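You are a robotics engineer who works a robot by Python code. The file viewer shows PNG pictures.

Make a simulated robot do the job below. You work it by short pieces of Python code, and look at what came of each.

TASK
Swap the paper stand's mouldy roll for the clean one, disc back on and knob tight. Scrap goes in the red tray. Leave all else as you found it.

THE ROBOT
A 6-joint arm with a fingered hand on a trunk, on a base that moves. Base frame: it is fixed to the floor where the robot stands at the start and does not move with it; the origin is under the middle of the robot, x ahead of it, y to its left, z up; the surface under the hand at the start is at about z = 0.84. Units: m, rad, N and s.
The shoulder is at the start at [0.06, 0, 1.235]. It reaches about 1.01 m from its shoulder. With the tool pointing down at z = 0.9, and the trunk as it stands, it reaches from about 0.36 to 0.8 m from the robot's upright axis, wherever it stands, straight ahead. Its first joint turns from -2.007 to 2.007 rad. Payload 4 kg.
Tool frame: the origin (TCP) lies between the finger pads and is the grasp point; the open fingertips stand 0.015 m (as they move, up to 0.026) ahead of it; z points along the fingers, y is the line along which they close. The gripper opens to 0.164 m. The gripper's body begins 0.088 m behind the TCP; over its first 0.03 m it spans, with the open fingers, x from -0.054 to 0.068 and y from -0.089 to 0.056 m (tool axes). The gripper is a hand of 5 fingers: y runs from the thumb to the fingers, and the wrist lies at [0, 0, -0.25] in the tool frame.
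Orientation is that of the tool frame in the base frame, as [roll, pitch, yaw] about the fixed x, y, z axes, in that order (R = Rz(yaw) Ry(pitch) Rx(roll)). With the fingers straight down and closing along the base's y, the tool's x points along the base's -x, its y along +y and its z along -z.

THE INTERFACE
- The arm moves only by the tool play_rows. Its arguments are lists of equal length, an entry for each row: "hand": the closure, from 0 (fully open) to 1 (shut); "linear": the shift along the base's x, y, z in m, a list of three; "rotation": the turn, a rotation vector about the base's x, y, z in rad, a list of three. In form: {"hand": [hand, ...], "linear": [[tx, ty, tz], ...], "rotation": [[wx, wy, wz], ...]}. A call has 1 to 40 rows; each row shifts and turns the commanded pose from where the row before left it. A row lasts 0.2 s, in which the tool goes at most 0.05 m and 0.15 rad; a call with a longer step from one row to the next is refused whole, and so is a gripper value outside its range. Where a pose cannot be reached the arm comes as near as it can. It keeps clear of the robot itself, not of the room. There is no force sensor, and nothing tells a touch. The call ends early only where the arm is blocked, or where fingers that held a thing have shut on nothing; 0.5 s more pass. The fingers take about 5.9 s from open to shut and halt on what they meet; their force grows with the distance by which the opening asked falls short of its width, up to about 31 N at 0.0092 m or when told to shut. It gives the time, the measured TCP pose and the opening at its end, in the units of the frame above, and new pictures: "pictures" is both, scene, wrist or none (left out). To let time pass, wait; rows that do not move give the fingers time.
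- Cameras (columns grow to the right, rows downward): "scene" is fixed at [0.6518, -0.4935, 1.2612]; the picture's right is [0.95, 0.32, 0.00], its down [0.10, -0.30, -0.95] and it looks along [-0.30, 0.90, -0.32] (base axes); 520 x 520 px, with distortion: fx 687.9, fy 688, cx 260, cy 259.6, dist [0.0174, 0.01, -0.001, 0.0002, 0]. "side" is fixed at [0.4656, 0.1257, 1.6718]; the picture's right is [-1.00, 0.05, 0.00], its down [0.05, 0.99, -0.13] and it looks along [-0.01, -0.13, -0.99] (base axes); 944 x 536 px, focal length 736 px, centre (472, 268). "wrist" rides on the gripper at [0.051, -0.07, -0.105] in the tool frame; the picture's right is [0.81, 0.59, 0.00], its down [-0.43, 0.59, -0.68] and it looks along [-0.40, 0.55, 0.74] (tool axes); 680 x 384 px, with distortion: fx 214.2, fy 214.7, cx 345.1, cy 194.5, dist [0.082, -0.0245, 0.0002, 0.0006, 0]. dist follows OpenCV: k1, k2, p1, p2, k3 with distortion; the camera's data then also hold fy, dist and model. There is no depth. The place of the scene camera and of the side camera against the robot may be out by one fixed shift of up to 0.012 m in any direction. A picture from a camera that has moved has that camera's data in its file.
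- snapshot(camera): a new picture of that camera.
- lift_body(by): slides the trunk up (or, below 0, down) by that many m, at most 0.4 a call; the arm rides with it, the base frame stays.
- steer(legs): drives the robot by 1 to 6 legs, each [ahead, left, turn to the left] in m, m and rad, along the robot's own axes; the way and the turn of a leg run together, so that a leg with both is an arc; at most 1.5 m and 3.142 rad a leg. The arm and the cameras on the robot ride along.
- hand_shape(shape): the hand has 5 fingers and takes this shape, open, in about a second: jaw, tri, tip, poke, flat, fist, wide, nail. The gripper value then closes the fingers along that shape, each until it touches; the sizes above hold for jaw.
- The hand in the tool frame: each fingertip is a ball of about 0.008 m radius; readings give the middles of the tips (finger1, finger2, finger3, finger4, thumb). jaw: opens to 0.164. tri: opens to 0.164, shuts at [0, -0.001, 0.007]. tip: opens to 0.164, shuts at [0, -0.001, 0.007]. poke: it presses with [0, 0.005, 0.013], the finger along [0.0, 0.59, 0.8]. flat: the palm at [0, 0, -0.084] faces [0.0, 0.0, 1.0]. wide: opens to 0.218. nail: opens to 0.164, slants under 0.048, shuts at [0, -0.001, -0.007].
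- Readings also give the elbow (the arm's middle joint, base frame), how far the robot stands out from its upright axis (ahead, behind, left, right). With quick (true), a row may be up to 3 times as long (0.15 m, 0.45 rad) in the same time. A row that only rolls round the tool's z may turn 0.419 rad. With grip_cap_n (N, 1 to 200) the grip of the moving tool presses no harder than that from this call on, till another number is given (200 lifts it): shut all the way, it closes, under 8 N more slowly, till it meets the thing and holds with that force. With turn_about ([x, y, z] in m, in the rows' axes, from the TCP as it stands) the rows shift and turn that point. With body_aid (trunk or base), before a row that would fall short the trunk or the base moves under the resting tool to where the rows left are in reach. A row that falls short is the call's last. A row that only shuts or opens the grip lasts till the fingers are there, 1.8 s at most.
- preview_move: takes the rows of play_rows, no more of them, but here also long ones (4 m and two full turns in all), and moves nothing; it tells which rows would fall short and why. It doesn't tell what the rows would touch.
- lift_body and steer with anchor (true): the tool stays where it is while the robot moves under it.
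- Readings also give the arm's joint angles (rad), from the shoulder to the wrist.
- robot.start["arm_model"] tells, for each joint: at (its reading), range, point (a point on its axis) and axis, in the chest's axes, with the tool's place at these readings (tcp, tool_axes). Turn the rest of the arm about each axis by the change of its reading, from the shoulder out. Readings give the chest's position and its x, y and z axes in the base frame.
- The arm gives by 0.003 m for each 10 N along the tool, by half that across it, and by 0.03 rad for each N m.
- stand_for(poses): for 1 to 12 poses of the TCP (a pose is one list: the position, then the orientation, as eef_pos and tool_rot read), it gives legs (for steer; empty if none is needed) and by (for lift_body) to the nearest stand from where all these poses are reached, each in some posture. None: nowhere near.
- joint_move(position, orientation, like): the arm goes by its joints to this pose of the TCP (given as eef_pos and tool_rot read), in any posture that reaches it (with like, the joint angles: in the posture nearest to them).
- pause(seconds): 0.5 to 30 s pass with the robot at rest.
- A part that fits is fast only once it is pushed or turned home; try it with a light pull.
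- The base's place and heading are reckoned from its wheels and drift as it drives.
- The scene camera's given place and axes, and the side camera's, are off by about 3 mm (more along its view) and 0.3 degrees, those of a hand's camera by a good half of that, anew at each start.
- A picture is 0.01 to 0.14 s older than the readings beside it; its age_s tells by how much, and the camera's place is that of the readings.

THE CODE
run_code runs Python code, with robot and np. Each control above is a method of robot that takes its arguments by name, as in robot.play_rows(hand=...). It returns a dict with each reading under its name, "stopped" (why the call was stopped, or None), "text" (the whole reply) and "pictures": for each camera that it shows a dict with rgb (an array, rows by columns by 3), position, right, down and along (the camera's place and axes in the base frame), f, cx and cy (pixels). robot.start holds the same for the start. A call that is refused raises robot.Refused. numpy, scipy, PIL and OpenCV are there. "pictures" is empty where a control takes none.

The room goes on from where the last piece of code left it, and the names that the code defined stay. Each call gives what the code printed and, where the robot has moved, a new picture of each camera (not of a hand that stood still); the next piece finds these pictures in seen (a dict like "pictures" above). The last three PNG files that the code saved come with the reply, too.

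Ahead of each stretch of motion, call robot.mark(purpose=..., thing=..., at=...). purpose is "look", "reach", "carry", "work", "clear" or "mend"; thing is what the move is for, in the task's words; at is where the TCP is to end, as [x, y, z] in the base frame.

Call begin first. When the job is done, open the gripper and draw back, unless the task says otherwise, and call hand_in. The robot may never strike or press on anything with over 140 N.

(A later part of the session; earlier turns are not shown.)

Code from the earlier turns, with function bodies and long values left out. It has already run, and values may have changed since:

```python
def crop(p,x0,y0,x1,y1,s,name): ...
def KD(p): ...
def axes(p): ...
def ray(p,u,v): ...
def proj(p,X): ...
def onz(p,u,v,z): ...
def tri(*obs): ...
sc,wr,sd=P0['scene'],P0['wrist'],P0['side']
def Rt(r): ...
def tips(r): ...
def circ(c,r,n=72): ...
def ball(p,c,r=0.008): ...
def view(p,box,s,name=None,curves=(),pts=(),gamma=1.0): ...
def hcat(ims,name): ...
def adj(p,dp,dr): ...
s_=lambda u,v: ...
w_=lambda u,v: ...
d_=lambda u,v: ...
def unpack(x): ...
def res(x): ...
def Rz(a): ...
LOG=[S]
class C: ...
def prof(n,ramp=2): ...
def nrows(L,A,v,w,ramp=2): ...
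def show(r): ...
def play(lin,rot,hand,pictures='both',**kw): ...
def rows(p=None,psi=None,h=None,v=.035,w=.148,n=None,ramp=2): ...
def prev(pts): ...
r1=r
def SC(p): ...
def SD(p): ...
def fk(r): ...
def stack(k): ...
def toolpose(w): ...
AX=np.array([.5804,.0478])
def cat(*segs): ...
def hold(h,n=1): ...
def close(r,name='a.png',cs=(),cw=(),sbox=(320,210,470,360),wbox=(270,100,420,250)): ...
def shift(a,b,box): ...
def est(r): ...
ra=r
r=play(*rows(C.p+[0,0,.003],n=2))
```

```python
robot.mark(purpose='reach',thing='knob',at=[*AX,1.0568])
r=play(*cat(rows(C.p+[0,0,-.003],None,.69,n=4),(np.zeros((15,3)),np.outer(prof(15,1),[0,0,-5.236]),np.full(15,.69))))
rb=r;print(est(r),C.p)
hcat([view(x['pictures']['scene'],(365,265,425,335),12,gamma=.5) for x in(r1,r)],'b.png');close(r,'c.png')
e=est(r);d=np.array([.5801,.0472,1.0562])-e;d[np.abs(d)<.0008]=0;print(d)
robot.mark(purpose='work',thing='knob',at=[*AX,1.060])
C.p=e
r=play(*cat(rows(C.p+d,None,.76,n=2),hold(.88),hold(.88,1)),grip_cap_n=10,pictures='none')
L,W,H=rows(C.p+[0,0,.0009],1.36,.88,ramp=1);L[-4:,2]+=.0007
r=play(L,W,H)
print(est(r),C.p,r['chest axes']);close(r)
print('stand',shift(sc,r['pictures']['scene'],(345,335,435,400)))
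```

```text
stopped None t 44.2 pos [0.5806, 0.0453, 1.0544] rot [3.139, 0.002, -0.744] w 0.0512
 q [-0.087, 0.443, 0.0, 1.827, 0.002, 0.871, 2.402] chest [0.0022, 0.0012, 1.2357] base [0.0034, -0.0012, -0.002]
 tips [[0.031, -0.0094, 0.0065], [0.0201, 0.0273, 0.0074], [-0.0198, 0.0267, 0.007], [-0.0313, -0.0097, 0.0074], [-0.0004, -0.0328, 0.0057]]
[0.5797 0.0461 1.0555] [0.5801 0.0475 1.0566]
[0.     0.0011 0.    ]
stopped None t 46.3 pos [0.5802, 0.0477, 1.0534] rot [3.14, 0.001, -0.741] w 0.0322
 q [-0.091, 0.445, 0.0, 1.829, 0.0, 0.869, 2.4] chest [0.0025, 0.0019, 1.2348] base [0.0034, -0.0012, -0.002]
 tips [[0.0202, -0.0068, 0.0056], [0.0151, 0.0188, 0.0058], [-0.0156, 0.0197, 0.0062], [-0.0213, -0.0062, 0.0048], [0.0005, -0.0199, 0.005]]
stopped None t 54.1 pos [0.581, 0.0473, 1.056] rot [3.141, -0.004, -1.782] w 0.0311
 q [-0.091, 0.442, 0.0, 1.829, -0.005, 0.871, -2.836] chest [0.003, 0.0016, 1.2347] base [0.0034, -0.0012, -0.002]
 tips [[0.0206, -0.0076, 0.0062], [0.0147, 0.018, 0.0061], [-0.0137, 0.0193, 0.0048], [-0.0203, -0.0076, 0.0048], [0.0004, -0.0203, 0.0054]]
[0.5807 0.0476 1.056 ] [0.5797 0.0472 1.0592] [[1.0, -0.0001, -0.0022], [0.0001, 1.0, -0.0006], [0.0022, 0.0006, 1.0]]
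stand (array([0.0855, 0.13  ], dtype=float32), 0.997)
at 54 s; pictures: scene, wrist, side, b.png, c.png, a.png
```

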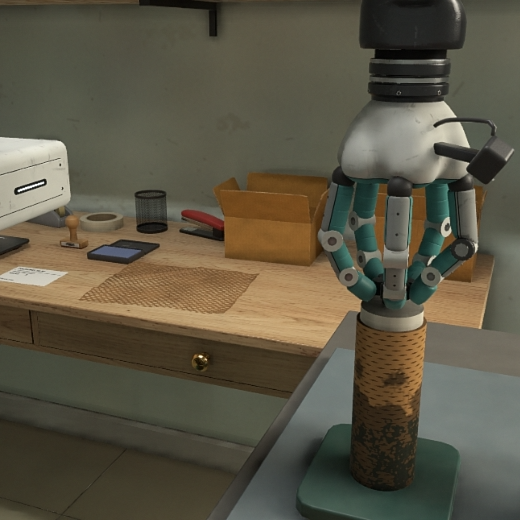

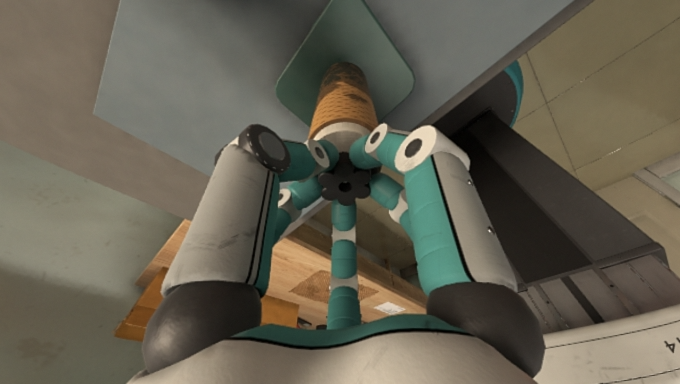

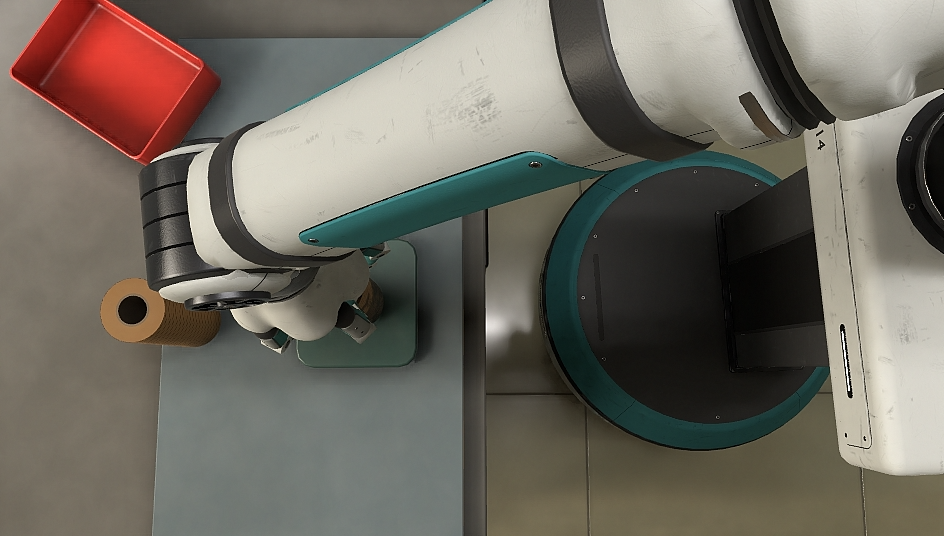

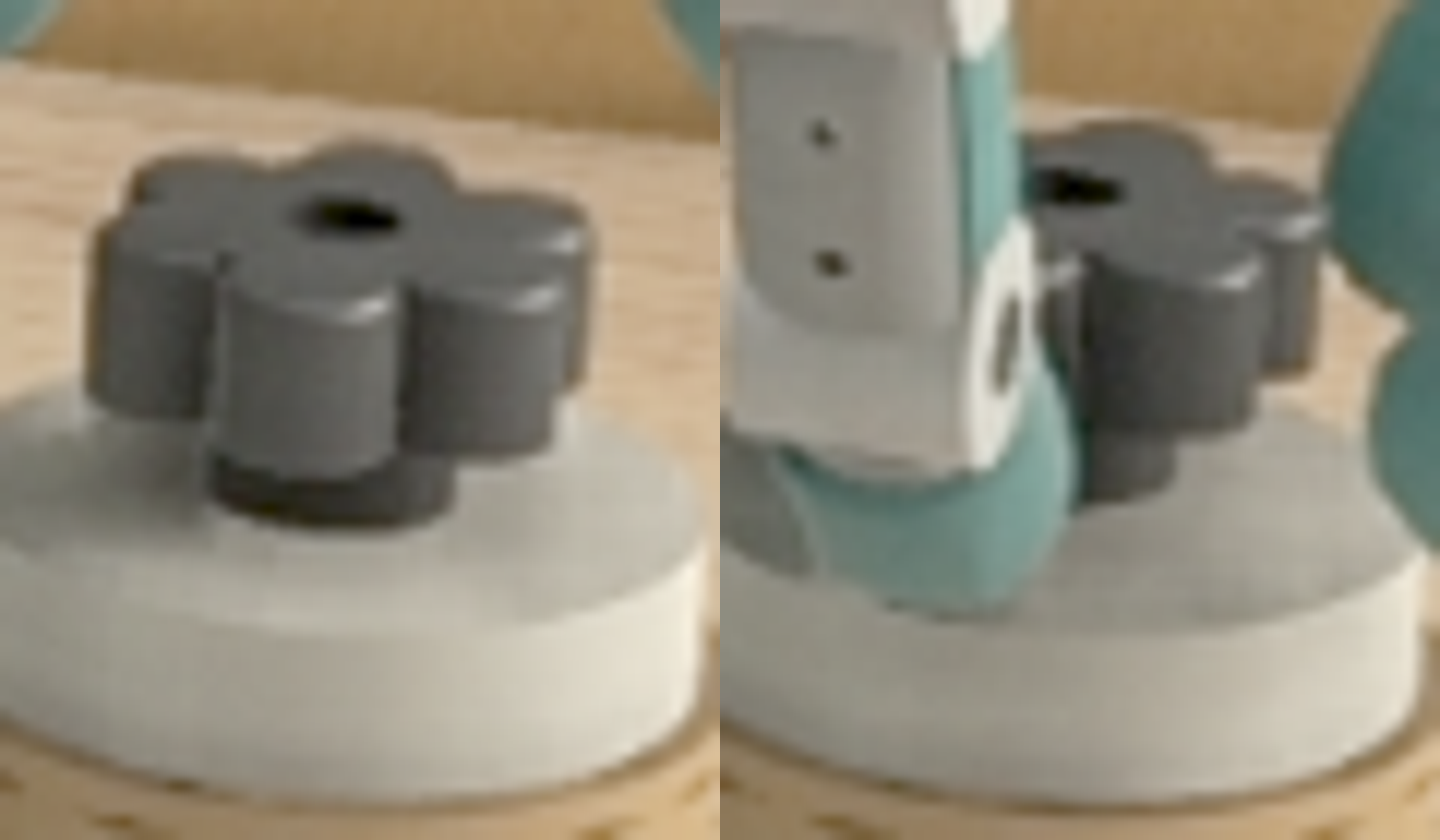

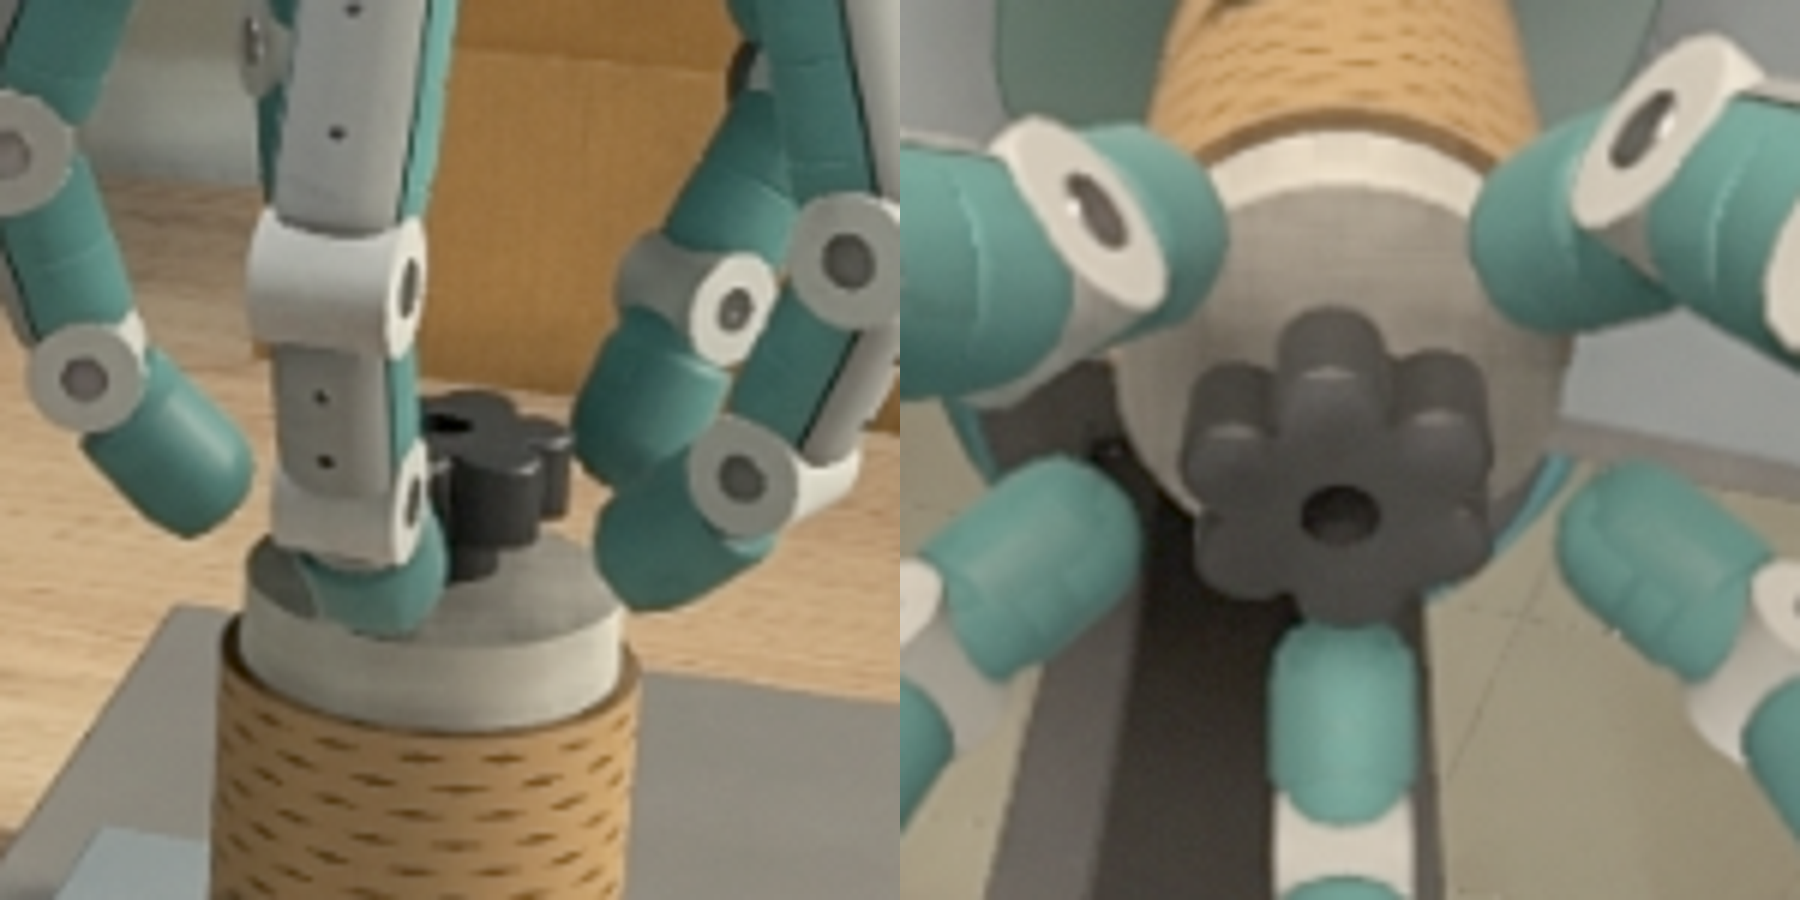

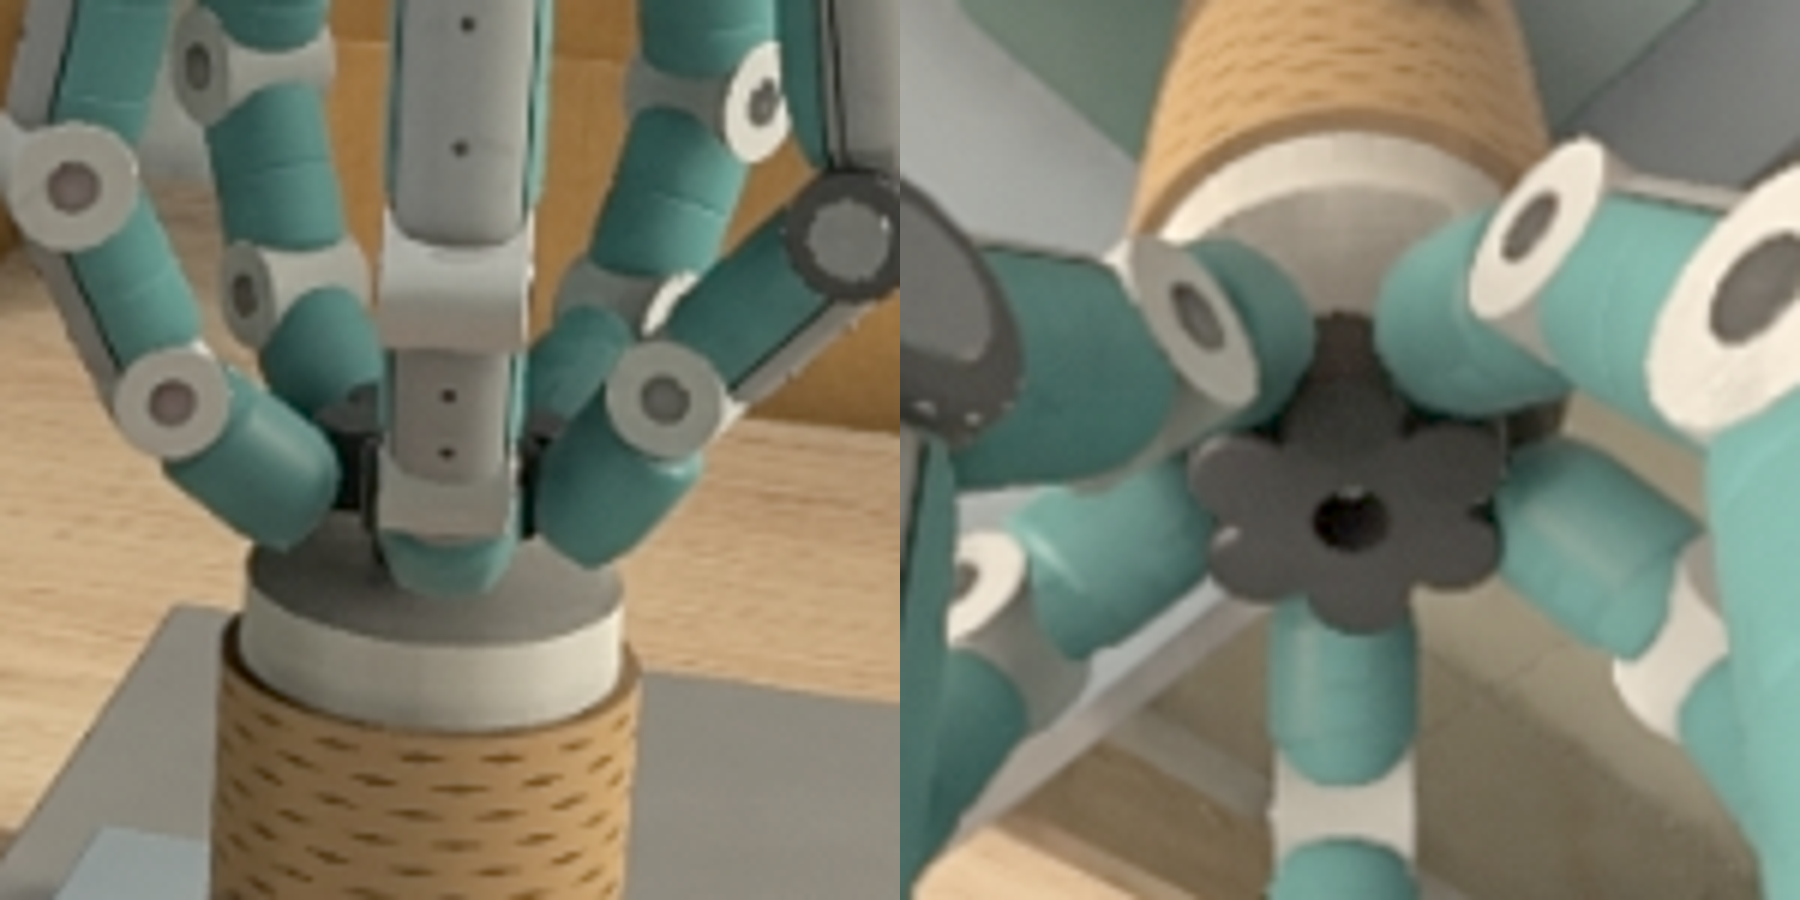

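```python
def back(a,h=.69):
    n=nrows(0,abs(a),1,.40,1);return np.zeros((n,3)),np.outer(prof(n,1),[0,0,a]),np.full(n,h)
ends=[ra,r]
def unscrew(z):
    global rb
    robot.mark(purpose='reach',thing='knob',at=[*AX,z])
    rb=play(*cat(rows(C.p+[0,0,-.0015],None,.69,n=4),back(-5.236)))
    e=est(rb);d=np.array([.5802,.0472,z])-e;d[np.abs(d)<.001]=0;print(e,C.p,d)
    robot.mark(purpose='work',thing='knob',at=[*AX,z+.004])
    C.p=e
    play(*cat(rows(C.p+d,None,.76,n=2),hold(.88),hold(.88,1)),grip_cap_n=10,pictures='none')
    L,W,H=rows(C.p+[0,0,.001],1.36,.88,ramp=1);L[-4:,2]+=.0007
    r=play(L,W,H)
    print(est(r),C.p,r['chest axes']);close(r)
    print('stand',shift(sc,r['pictures']['scene'],(345,335,435,400)))
    ends.append(r)
    hcat([view(x['pictures']['scene'],(365,260,425,330),10,gamma=.5) for x in ends[-3:]],'c.png')
    return r
rb0=rb
r=unscrew(1.0575)
hcat([view(x['pictures']['scene'],(365,260,425,330),10,gamma=.5) for x in(r1,rb0,rb)],'b.png')
```

```text
stopped None t 59.1 pos [0.5811, 0.0474, 1.0566] rot [3.14, 0.002, -0.744] w 0.0509
 q [-0.089, 0.443, 0.0, 1.826, 0.002, 0.874, 2.402] chest [0.0021, 0.002, 1.2348] base [0.0034, -0.0012, -0.002]
 tips [[0.031, -0.0108, 0.0057], [0.0193, 0.0271, 0.0058], [-0.0195, 0.027, 0.007], [-0.031, -0.01, 0.0076], [0.0002, -0.0336, 0.0061]]
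[0.5808 0.048  1.0566] [0.5797 0.0472 1.0577] [0. 0. 0.]
stopped None t 62.0 pos [0.5802, 0.0472, 1.0544] rot [3.138, 0.002, -0.74] w 0.0308
 q [-0.089, 0.443, 0.0, 1.827, 0.0, 0.873, 2.4] chest [0.0024, 0.0021, 1.2348] base [0.0034, -0.0012, -0.002]
 tips [[0.0195, -0.0068, 0.0055], [0.0133, 0.0187, 0.0061], [-0.0139, 0.0189, 0.0058], [-0.0197, -0.0073, 0.0063], [-0.0008, -0.0204, 0.0063]]
stopped None t 69.8 pos [0.5799, 0.0481, 1.0568] rot [3.141, 0.0, -1.784] w 0.0301
 q [-0.089, 0.436, 0.0, 1.831, -0.002, 0.871, -2.836] chest [0.003, 0.0019, 1.2347] base [0.0034, -0.0012, -0.002]
 tips [[0.0195, -0.0068, 0.0055], [0.0143, 0.0196, 0.0043], [-0.0139, 0.0189, 0.0058], [-0.0201, -0.0067, 0.0047], [-0.0008, -0.0204, 0.0063]]
[0.5799 0.0478 1.0569] [0.5808 0.048  1.0604] [[1.0, 0.0001, -0.0023], [-0.0001, 1.0, -0.0008], [0.0023, 0.0008, 1.0]]
stand (array([0.109 , 0.1007], dtype=float32), 0.997)
at 70 s; pictures: scene, wrist, side, a.png, c.png, b.png
```

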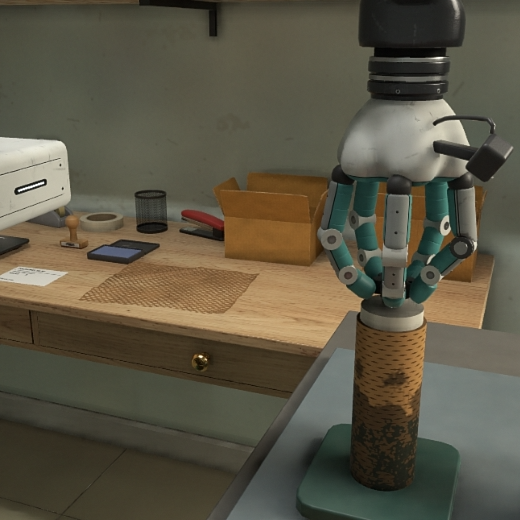

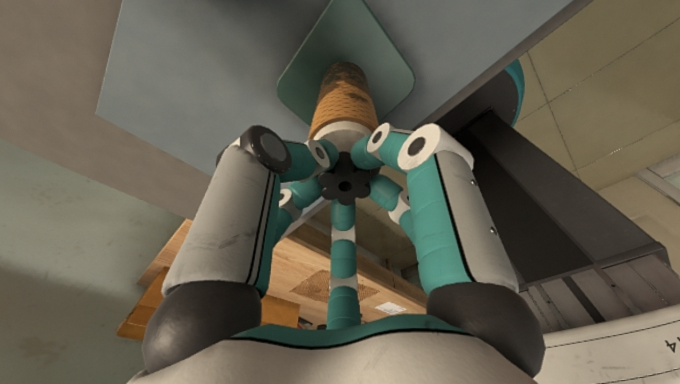

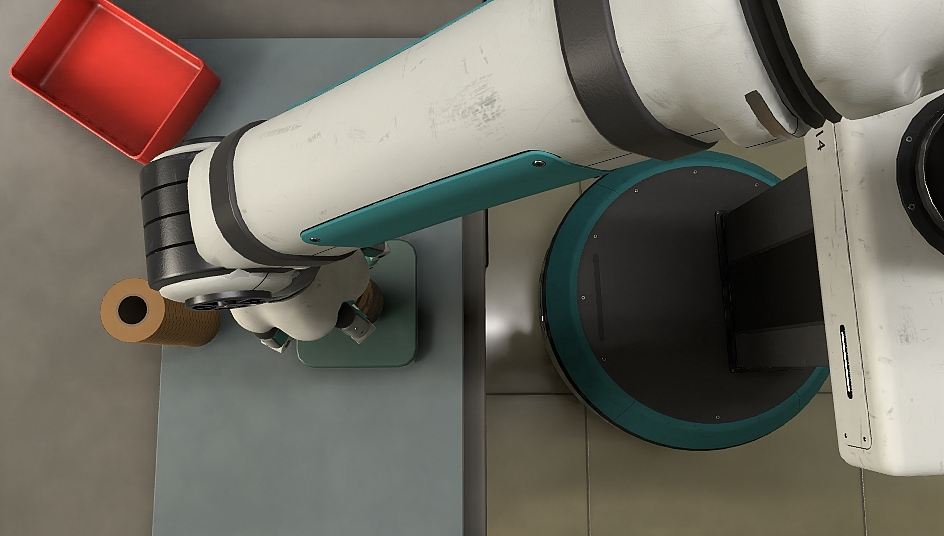

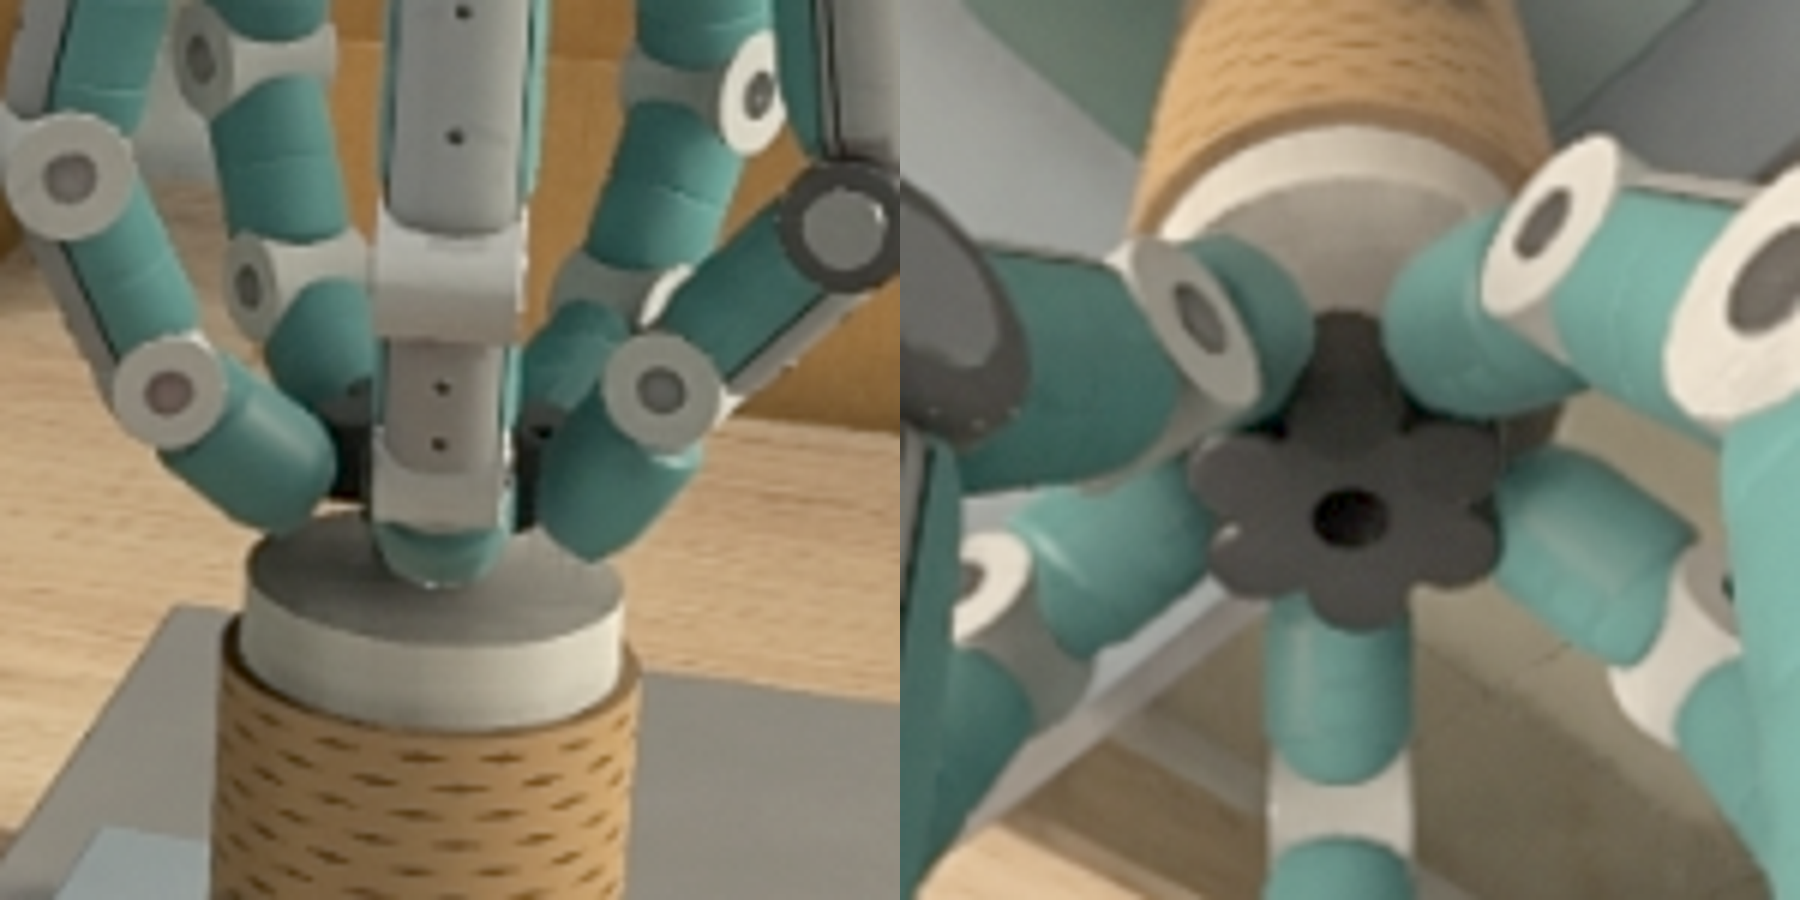

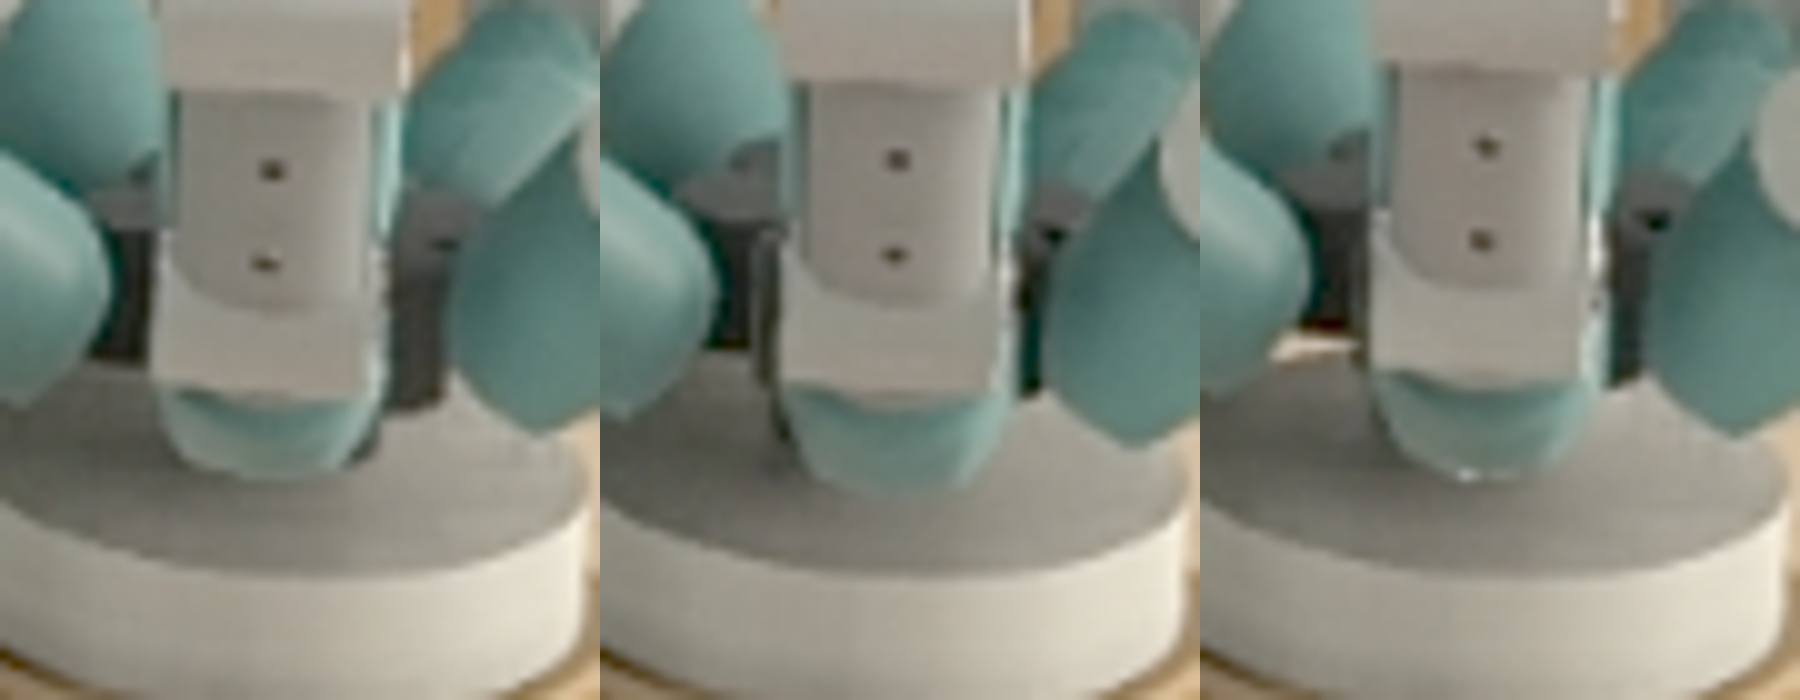

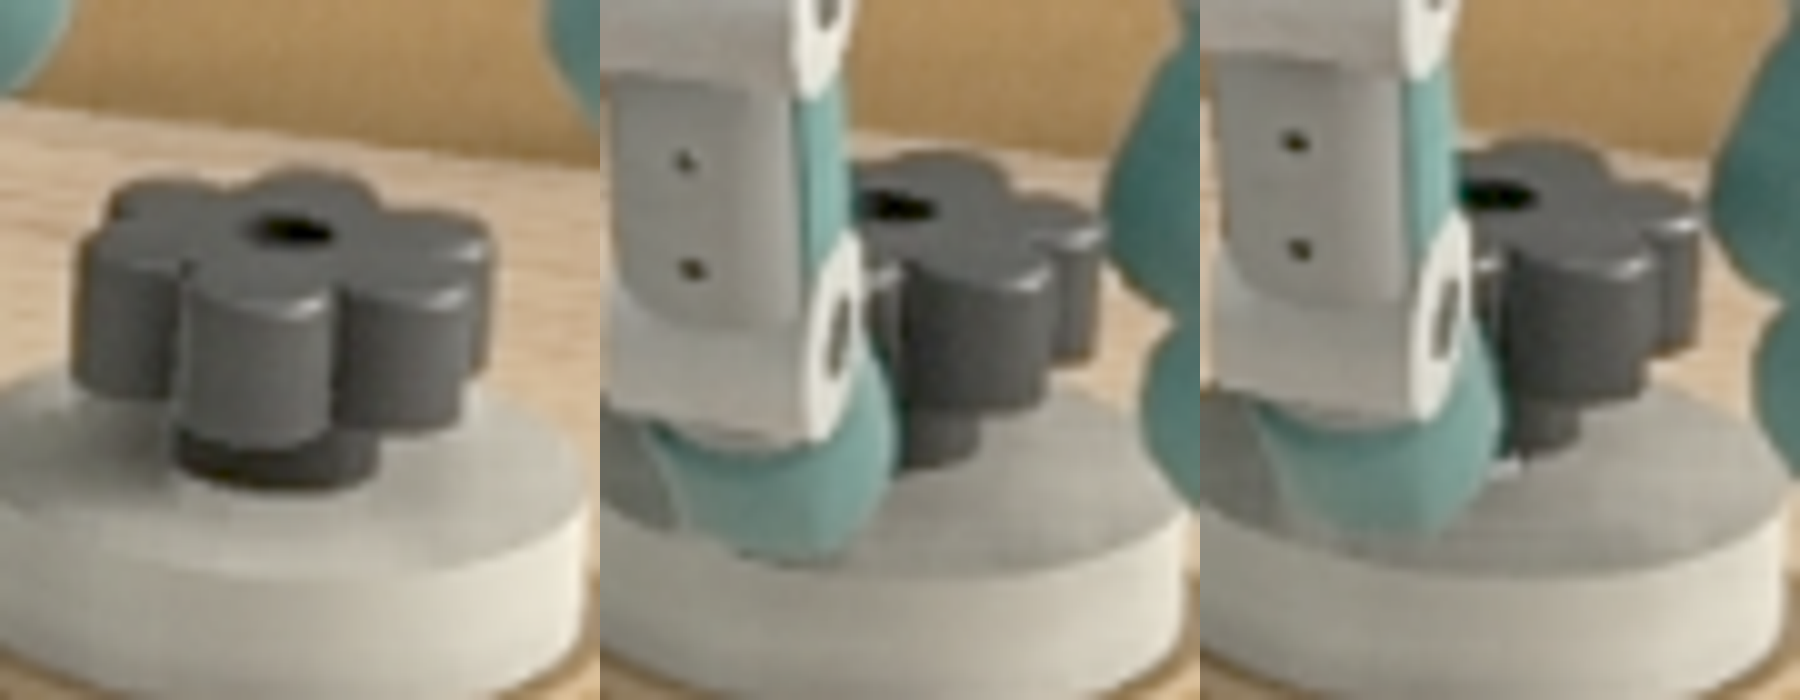

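```python
def spin(a,h,w=.3):
    n=nrows(0,abs(a),1,w,1);return np.zeros((n,3)),np.outer(prof(n,1),[0,0,a]),np.full(n,h)
def lin(d,h,n): return np.tile(np.array(d,float)/n,(n,1)),np.zeros((n,3)),np.full(n,h)
def unscrew(z,down=.0015):
    global rb
    robot.mark(purpose='reach',thing='knob',at=[*AX,z])
    rb=play(*cat(rows(C.p+[0,0,-down],None,.69,n=4),back(-5.236)))
    e=est(rb);d=np.array([.5802,.0474,z])-e;d[np.abs(d)<.001]=0;print(e,C.p,d)
    robot.mark(purpose='work',thing='knob',at=[*AX,z+.004])
    C.p=e
    r=play(*cat(rows(C.p+d,None,.76,n=2),hold(.88),hold(.88,2),spin(5.236,.88),lin([0,0,.004],.88,2)),grip_cap_n=10)
    print(est(r),C.p,r['chest axes']);close(r)
    print('stand',shift(sc,r['pictures']['scene'],(345,335,435,400)),'flange',shift(rb['pictures']['scene'],r['pictures']['scene'],(355,30,470,100)))
    ends.append(r)
    hcat([view(x['pictures']['scene'],(365,260,425,330),10,gamma=.5) for x in ends[-3:]],'c.png')
    return r
print('flange, last stroke',shift(rb['pictures']['scene'],r['pictures']['scene'],(355,30,470,100)))
rbs=[rb0,rb]
r=unscrew(1.0587);rbs.append(rb)
hcat([view(x['pictures']['scene'],(365,260,425,330),10,gamma=.5) for x in rbs[-3:]],'b.png')
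```

```text
flange, last stroke (array([-1.1188, -0.6867], dtype=float32), 0.994)
stopped None t 75.0 pos [0.5795, 0.0479, 1.0569] rot [-3.141, -0.003, -0.749] w 0.0491
 q [-0.091, 0.436, 0.0, 1.831, -0.002, 0.869, 2.41] chest [0.002, 0.002, 1.2348] base [0.0034, -0.0012, -0.002]
 tips [[0.0322, -0.0109, 0.0067], [0.0199, 0.0269, 0.0071], [-0.0201, 0.027, 0.0068], [-0.0317, -0.0101, 0.0061], [-0.0003, -0.0326, 0.0068]]
[0.5789 0.0483 1.0575] [0.5808 0.048  1.0589] [0.0013 0.     0.0012]
stopped None t 81.4 pos [0.5817, 0.048, 1.0631] rot [3.141, -0.002, -1.785] w 0.0379
 q [-0.093, 0.435, 0.0, 1.82, -0.005, 0.887, -2.833] chest [0.002, 0.0019, 1.2348] base [0.0034, -0.0012, -0.002]
 tips [[0.0207, -0.0072, 0.0043], [0.0138, 0.0188, 0.0051], [-0.0139, 0.0188, 0.0063], [-0.0197, -0.0067, 0.0035], [-0.0007, -0.0205, 0.0046]]
[0.5819 0.048  1.0628] [0.5802 0.0483 1.0627] [[1.0, 0.0, -0.0014], [0.0, 1.0, -0.0009], [0.0014, 0.0009, 1.0]]
stand (array([0.1677, 0.1225], dtype=float32), 0.995) flange (array([ 3.2705, -6.8646], dtype=float32), 0.987)
at 81 s; pictures: scene, wrist, side, a.png, c.png, b.png
```

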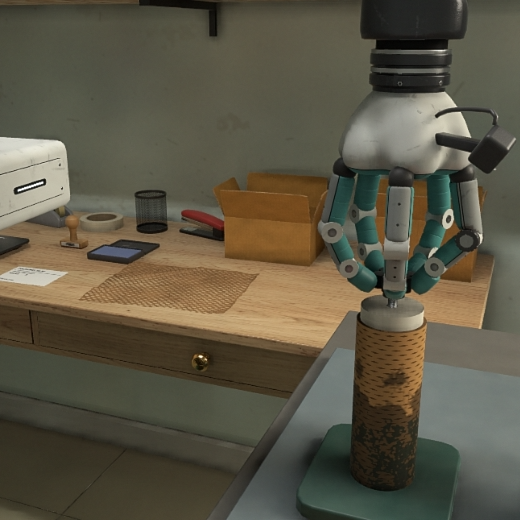

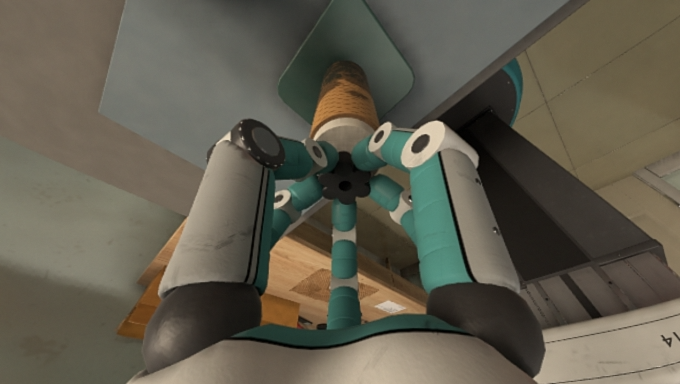

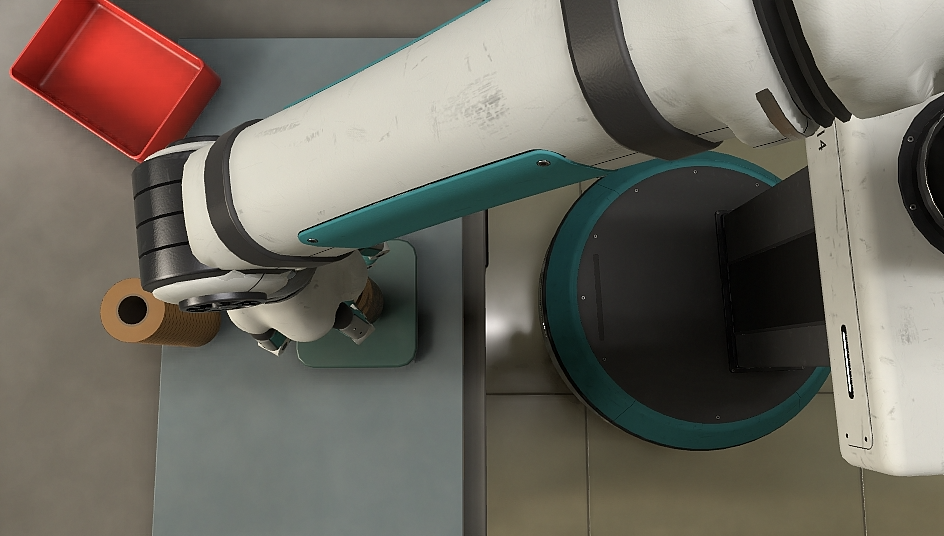

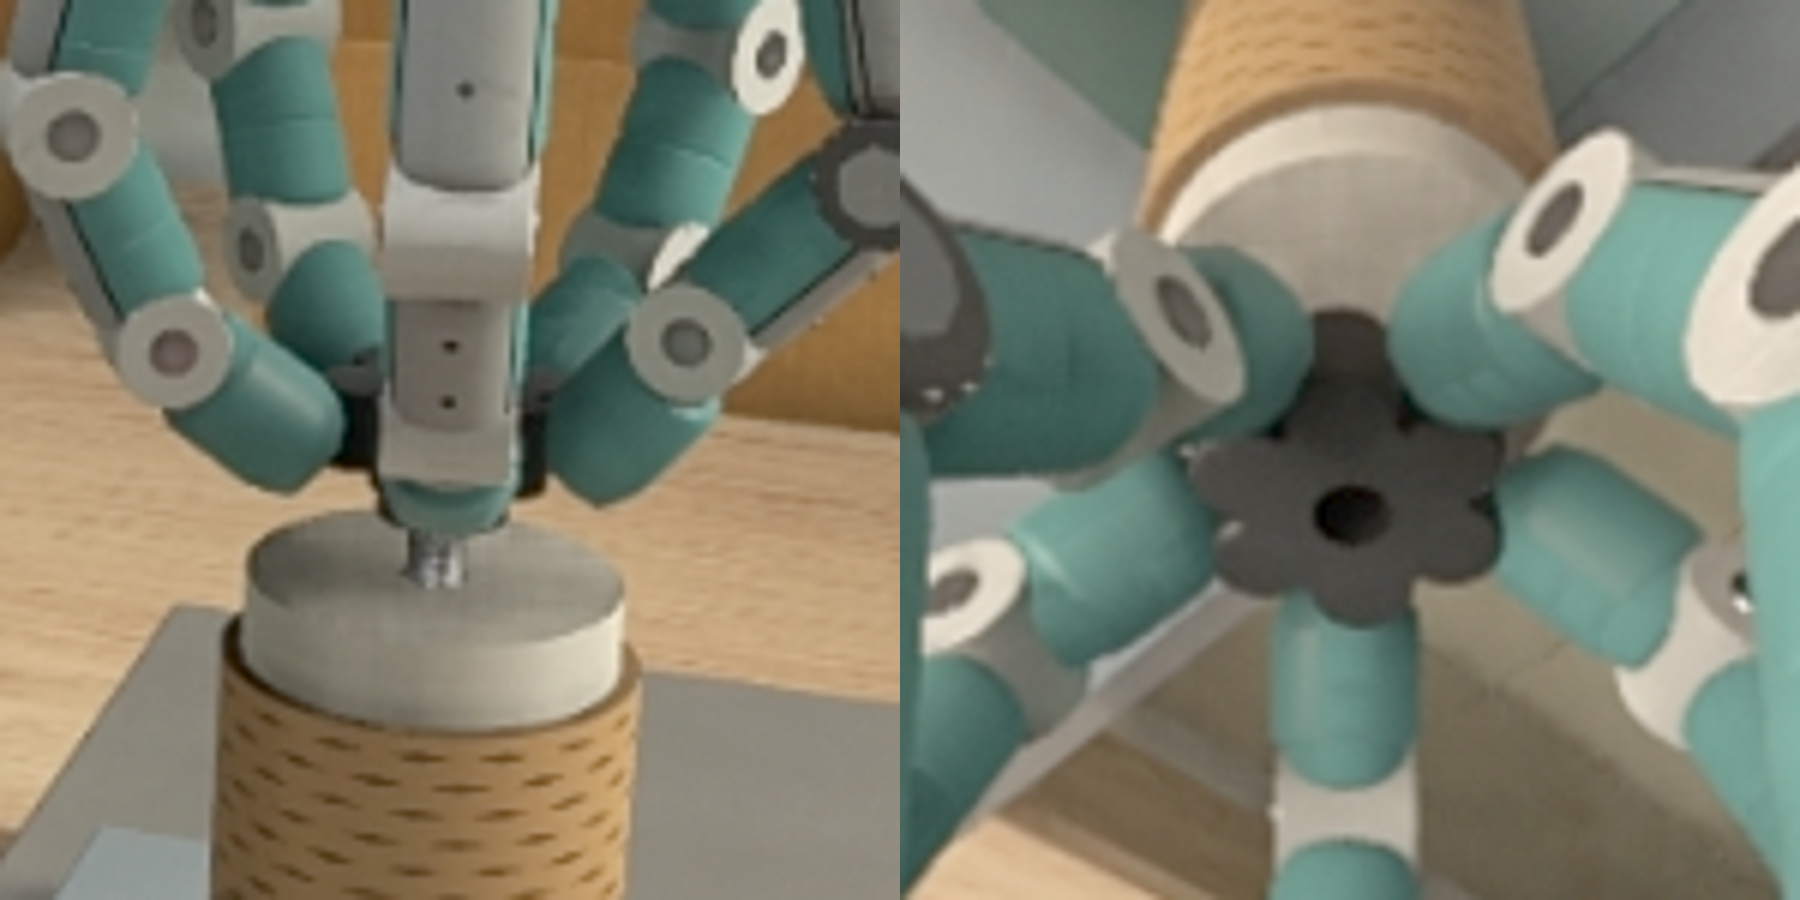

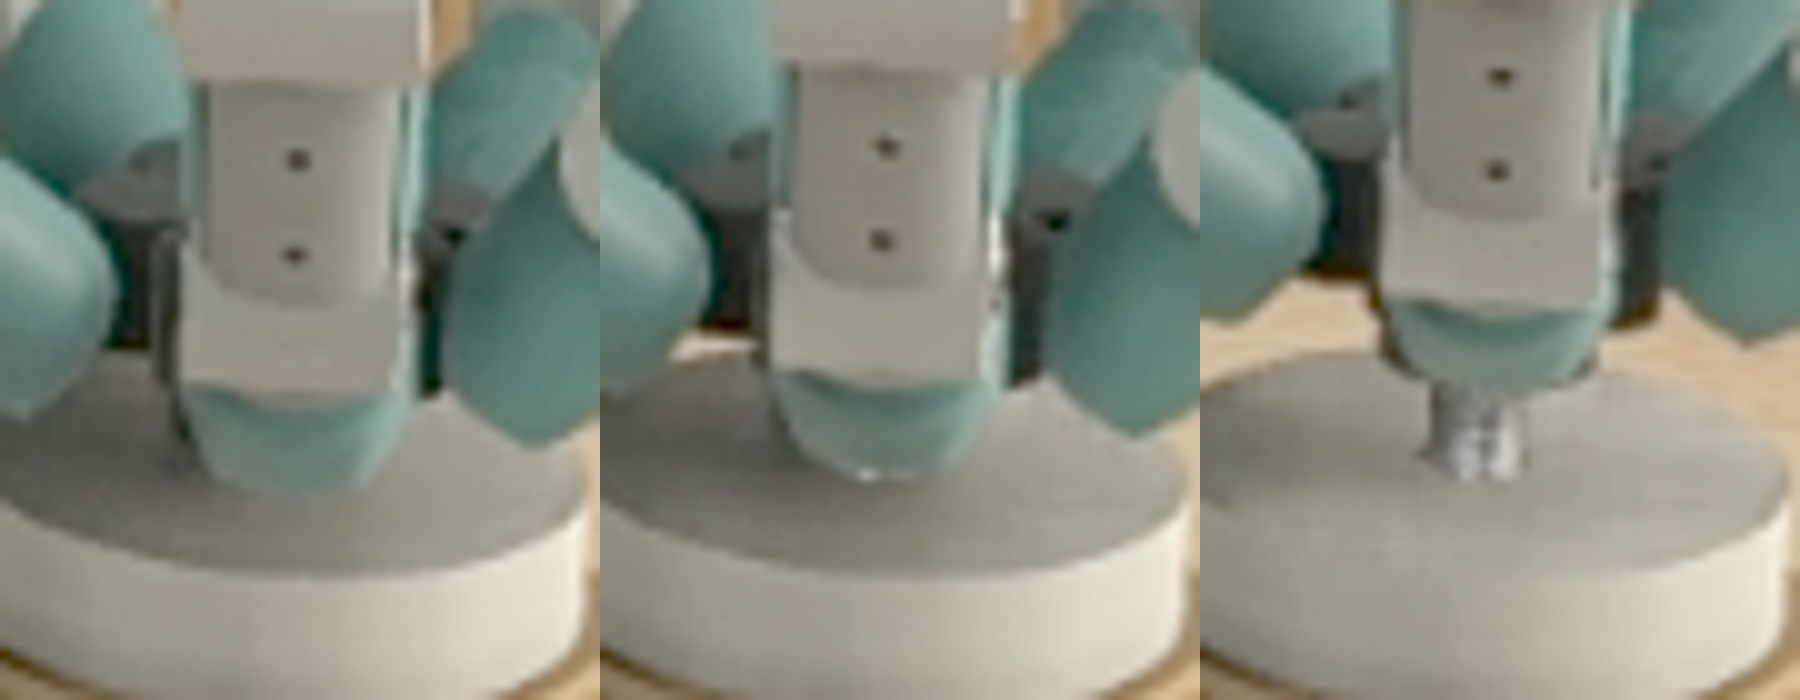

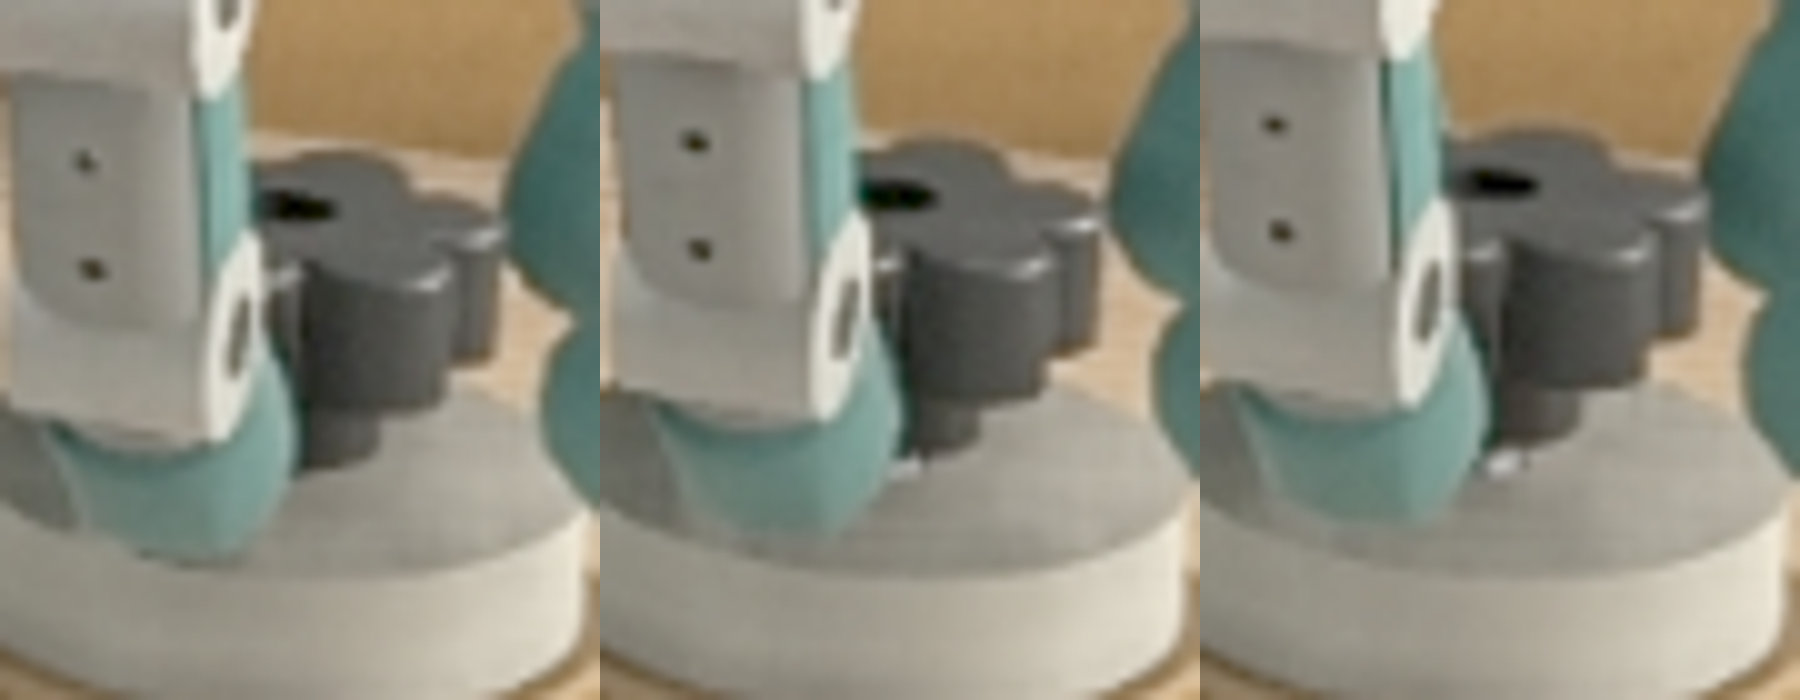

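```python
rfree=r
from scipy.ndimage import map_coordinates,gaussian_filter
def edges(p,X,rng=4,thr=3,img=None,sig=.6):
    """X: ordered 3D samples of a curve. returns idx, edge px, normal"""
    I=np.asarray(p['rgb']).astype(float) if img is None else img
    I=gaussian_filter(I,(sig,sig,0));uv=proj(p,X);t=np.gradient(uv,axis=0);t/=np.linalg.norm(t,axis=1)[:,None]+1e-12
    n=np.c_[-t[:,1],t[:,0]];s=np.arange(-rng,rng+.01,.1);out=[]
    cz=(X-p['position'])@axes(p).T
    for i in range(len(X)):
        if cz[i,2]<.02 or np.hypot(*cz[i,:2])/cz[i,2]>1.5: continue
        q=uv[i]+np.outer(s,n[i])-.5
        if q.min()<2 or q[:,0].max()>I.shape[1]-3 or q[:,1].max()>I.shape[0]-3: continue
        v=np.stack([sum(map_coordinates(I[...,c],[q[:,1]+o*t[i,1],q[:,0]+o*t[i,0]],order=1) for o in(-1,0,1))/3 for c in range(3)],1)
        g=np.linalg.norm(gaussian_filter(np.gradient(v,.1,axis=0),(5,0)),axis=1);j=g.argmax()
        if 4<j<len(s)-5 and g[j]>thr: out.append((i,*(uv[i]+s[j]*n[i]),*n[i]))
    o=np.array(out).reshape(-1,5);return o[:,0].astype(int),o[:,1:3],o[:,3:5]
Ws=[x['pictures']['wrist'] for x in LOG if 'wrist' in x['pictures']]
sdc,scc=SD(sd),SC(sc)
for z in(.84,.85,.86):
    print(z,'A',onz(scc,337,347.75,z),onz(wr,432,181,z),onz(Ws[-1],98,111,z),'B',onz(wr,319.4,230.6,z),'C',onz(sdc,178.5,38.5,z))
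z=.85
A=onz(scc,337,347.75,z);B=onz(wr,319.4,230.6,z);Cc=onz(sdc,178.5,38.5,z);D=A+Cc-B
def matlines(m):
    c=np.c_[m[:8].reshape(4,2),np.full(4,m[8])];t=np.linspace(.02,.98,40)[:,None]
    return [c[i]+t*(c[(i+1)%4]-c[i]) for i in range(4)]
m0=np.r_[A[:2],B[:2],Cc[:2],D[:2],z]
view(Ws[4],(0,0,680,384),2,'a.png',matlines(m0));view(sdc,(0,0,944,536),2,'b.png',matlines(m0));view(scc,(180,260,520,520),4,'c.png',matlines(m0),[(.535,.22,.85),(.68,.22,.85)])
```

```text
0.84 A [0.4751 0.3468 0.84  ] [0.4828 0.3369 0.84  ] [0.8186 0.323  0.84  ] B [0.8247 0.3239 0.84  ] C [ 0.7882 -0.2804  0.84  ]
0.85 A [0.4791 0.3265 0.85  ] [0.4822 0.3273 0.85  ] [0.8132 0.3126 0.85  ] B [0.8156 0.3146 0.85  ] C [ 0.7842 -0.2756  0.85  ]
0.86 A [0.4832 0.3063 0.86  ] [0.4816 0.3177 0.86  ] [0.8077 0.3023 0.86  ] B [0.8065 0.3054 0.86  ] C [ 0.7803 -0.2707  0.86  ]
at 81 s; pictures: a.png, b.png, c.png
```

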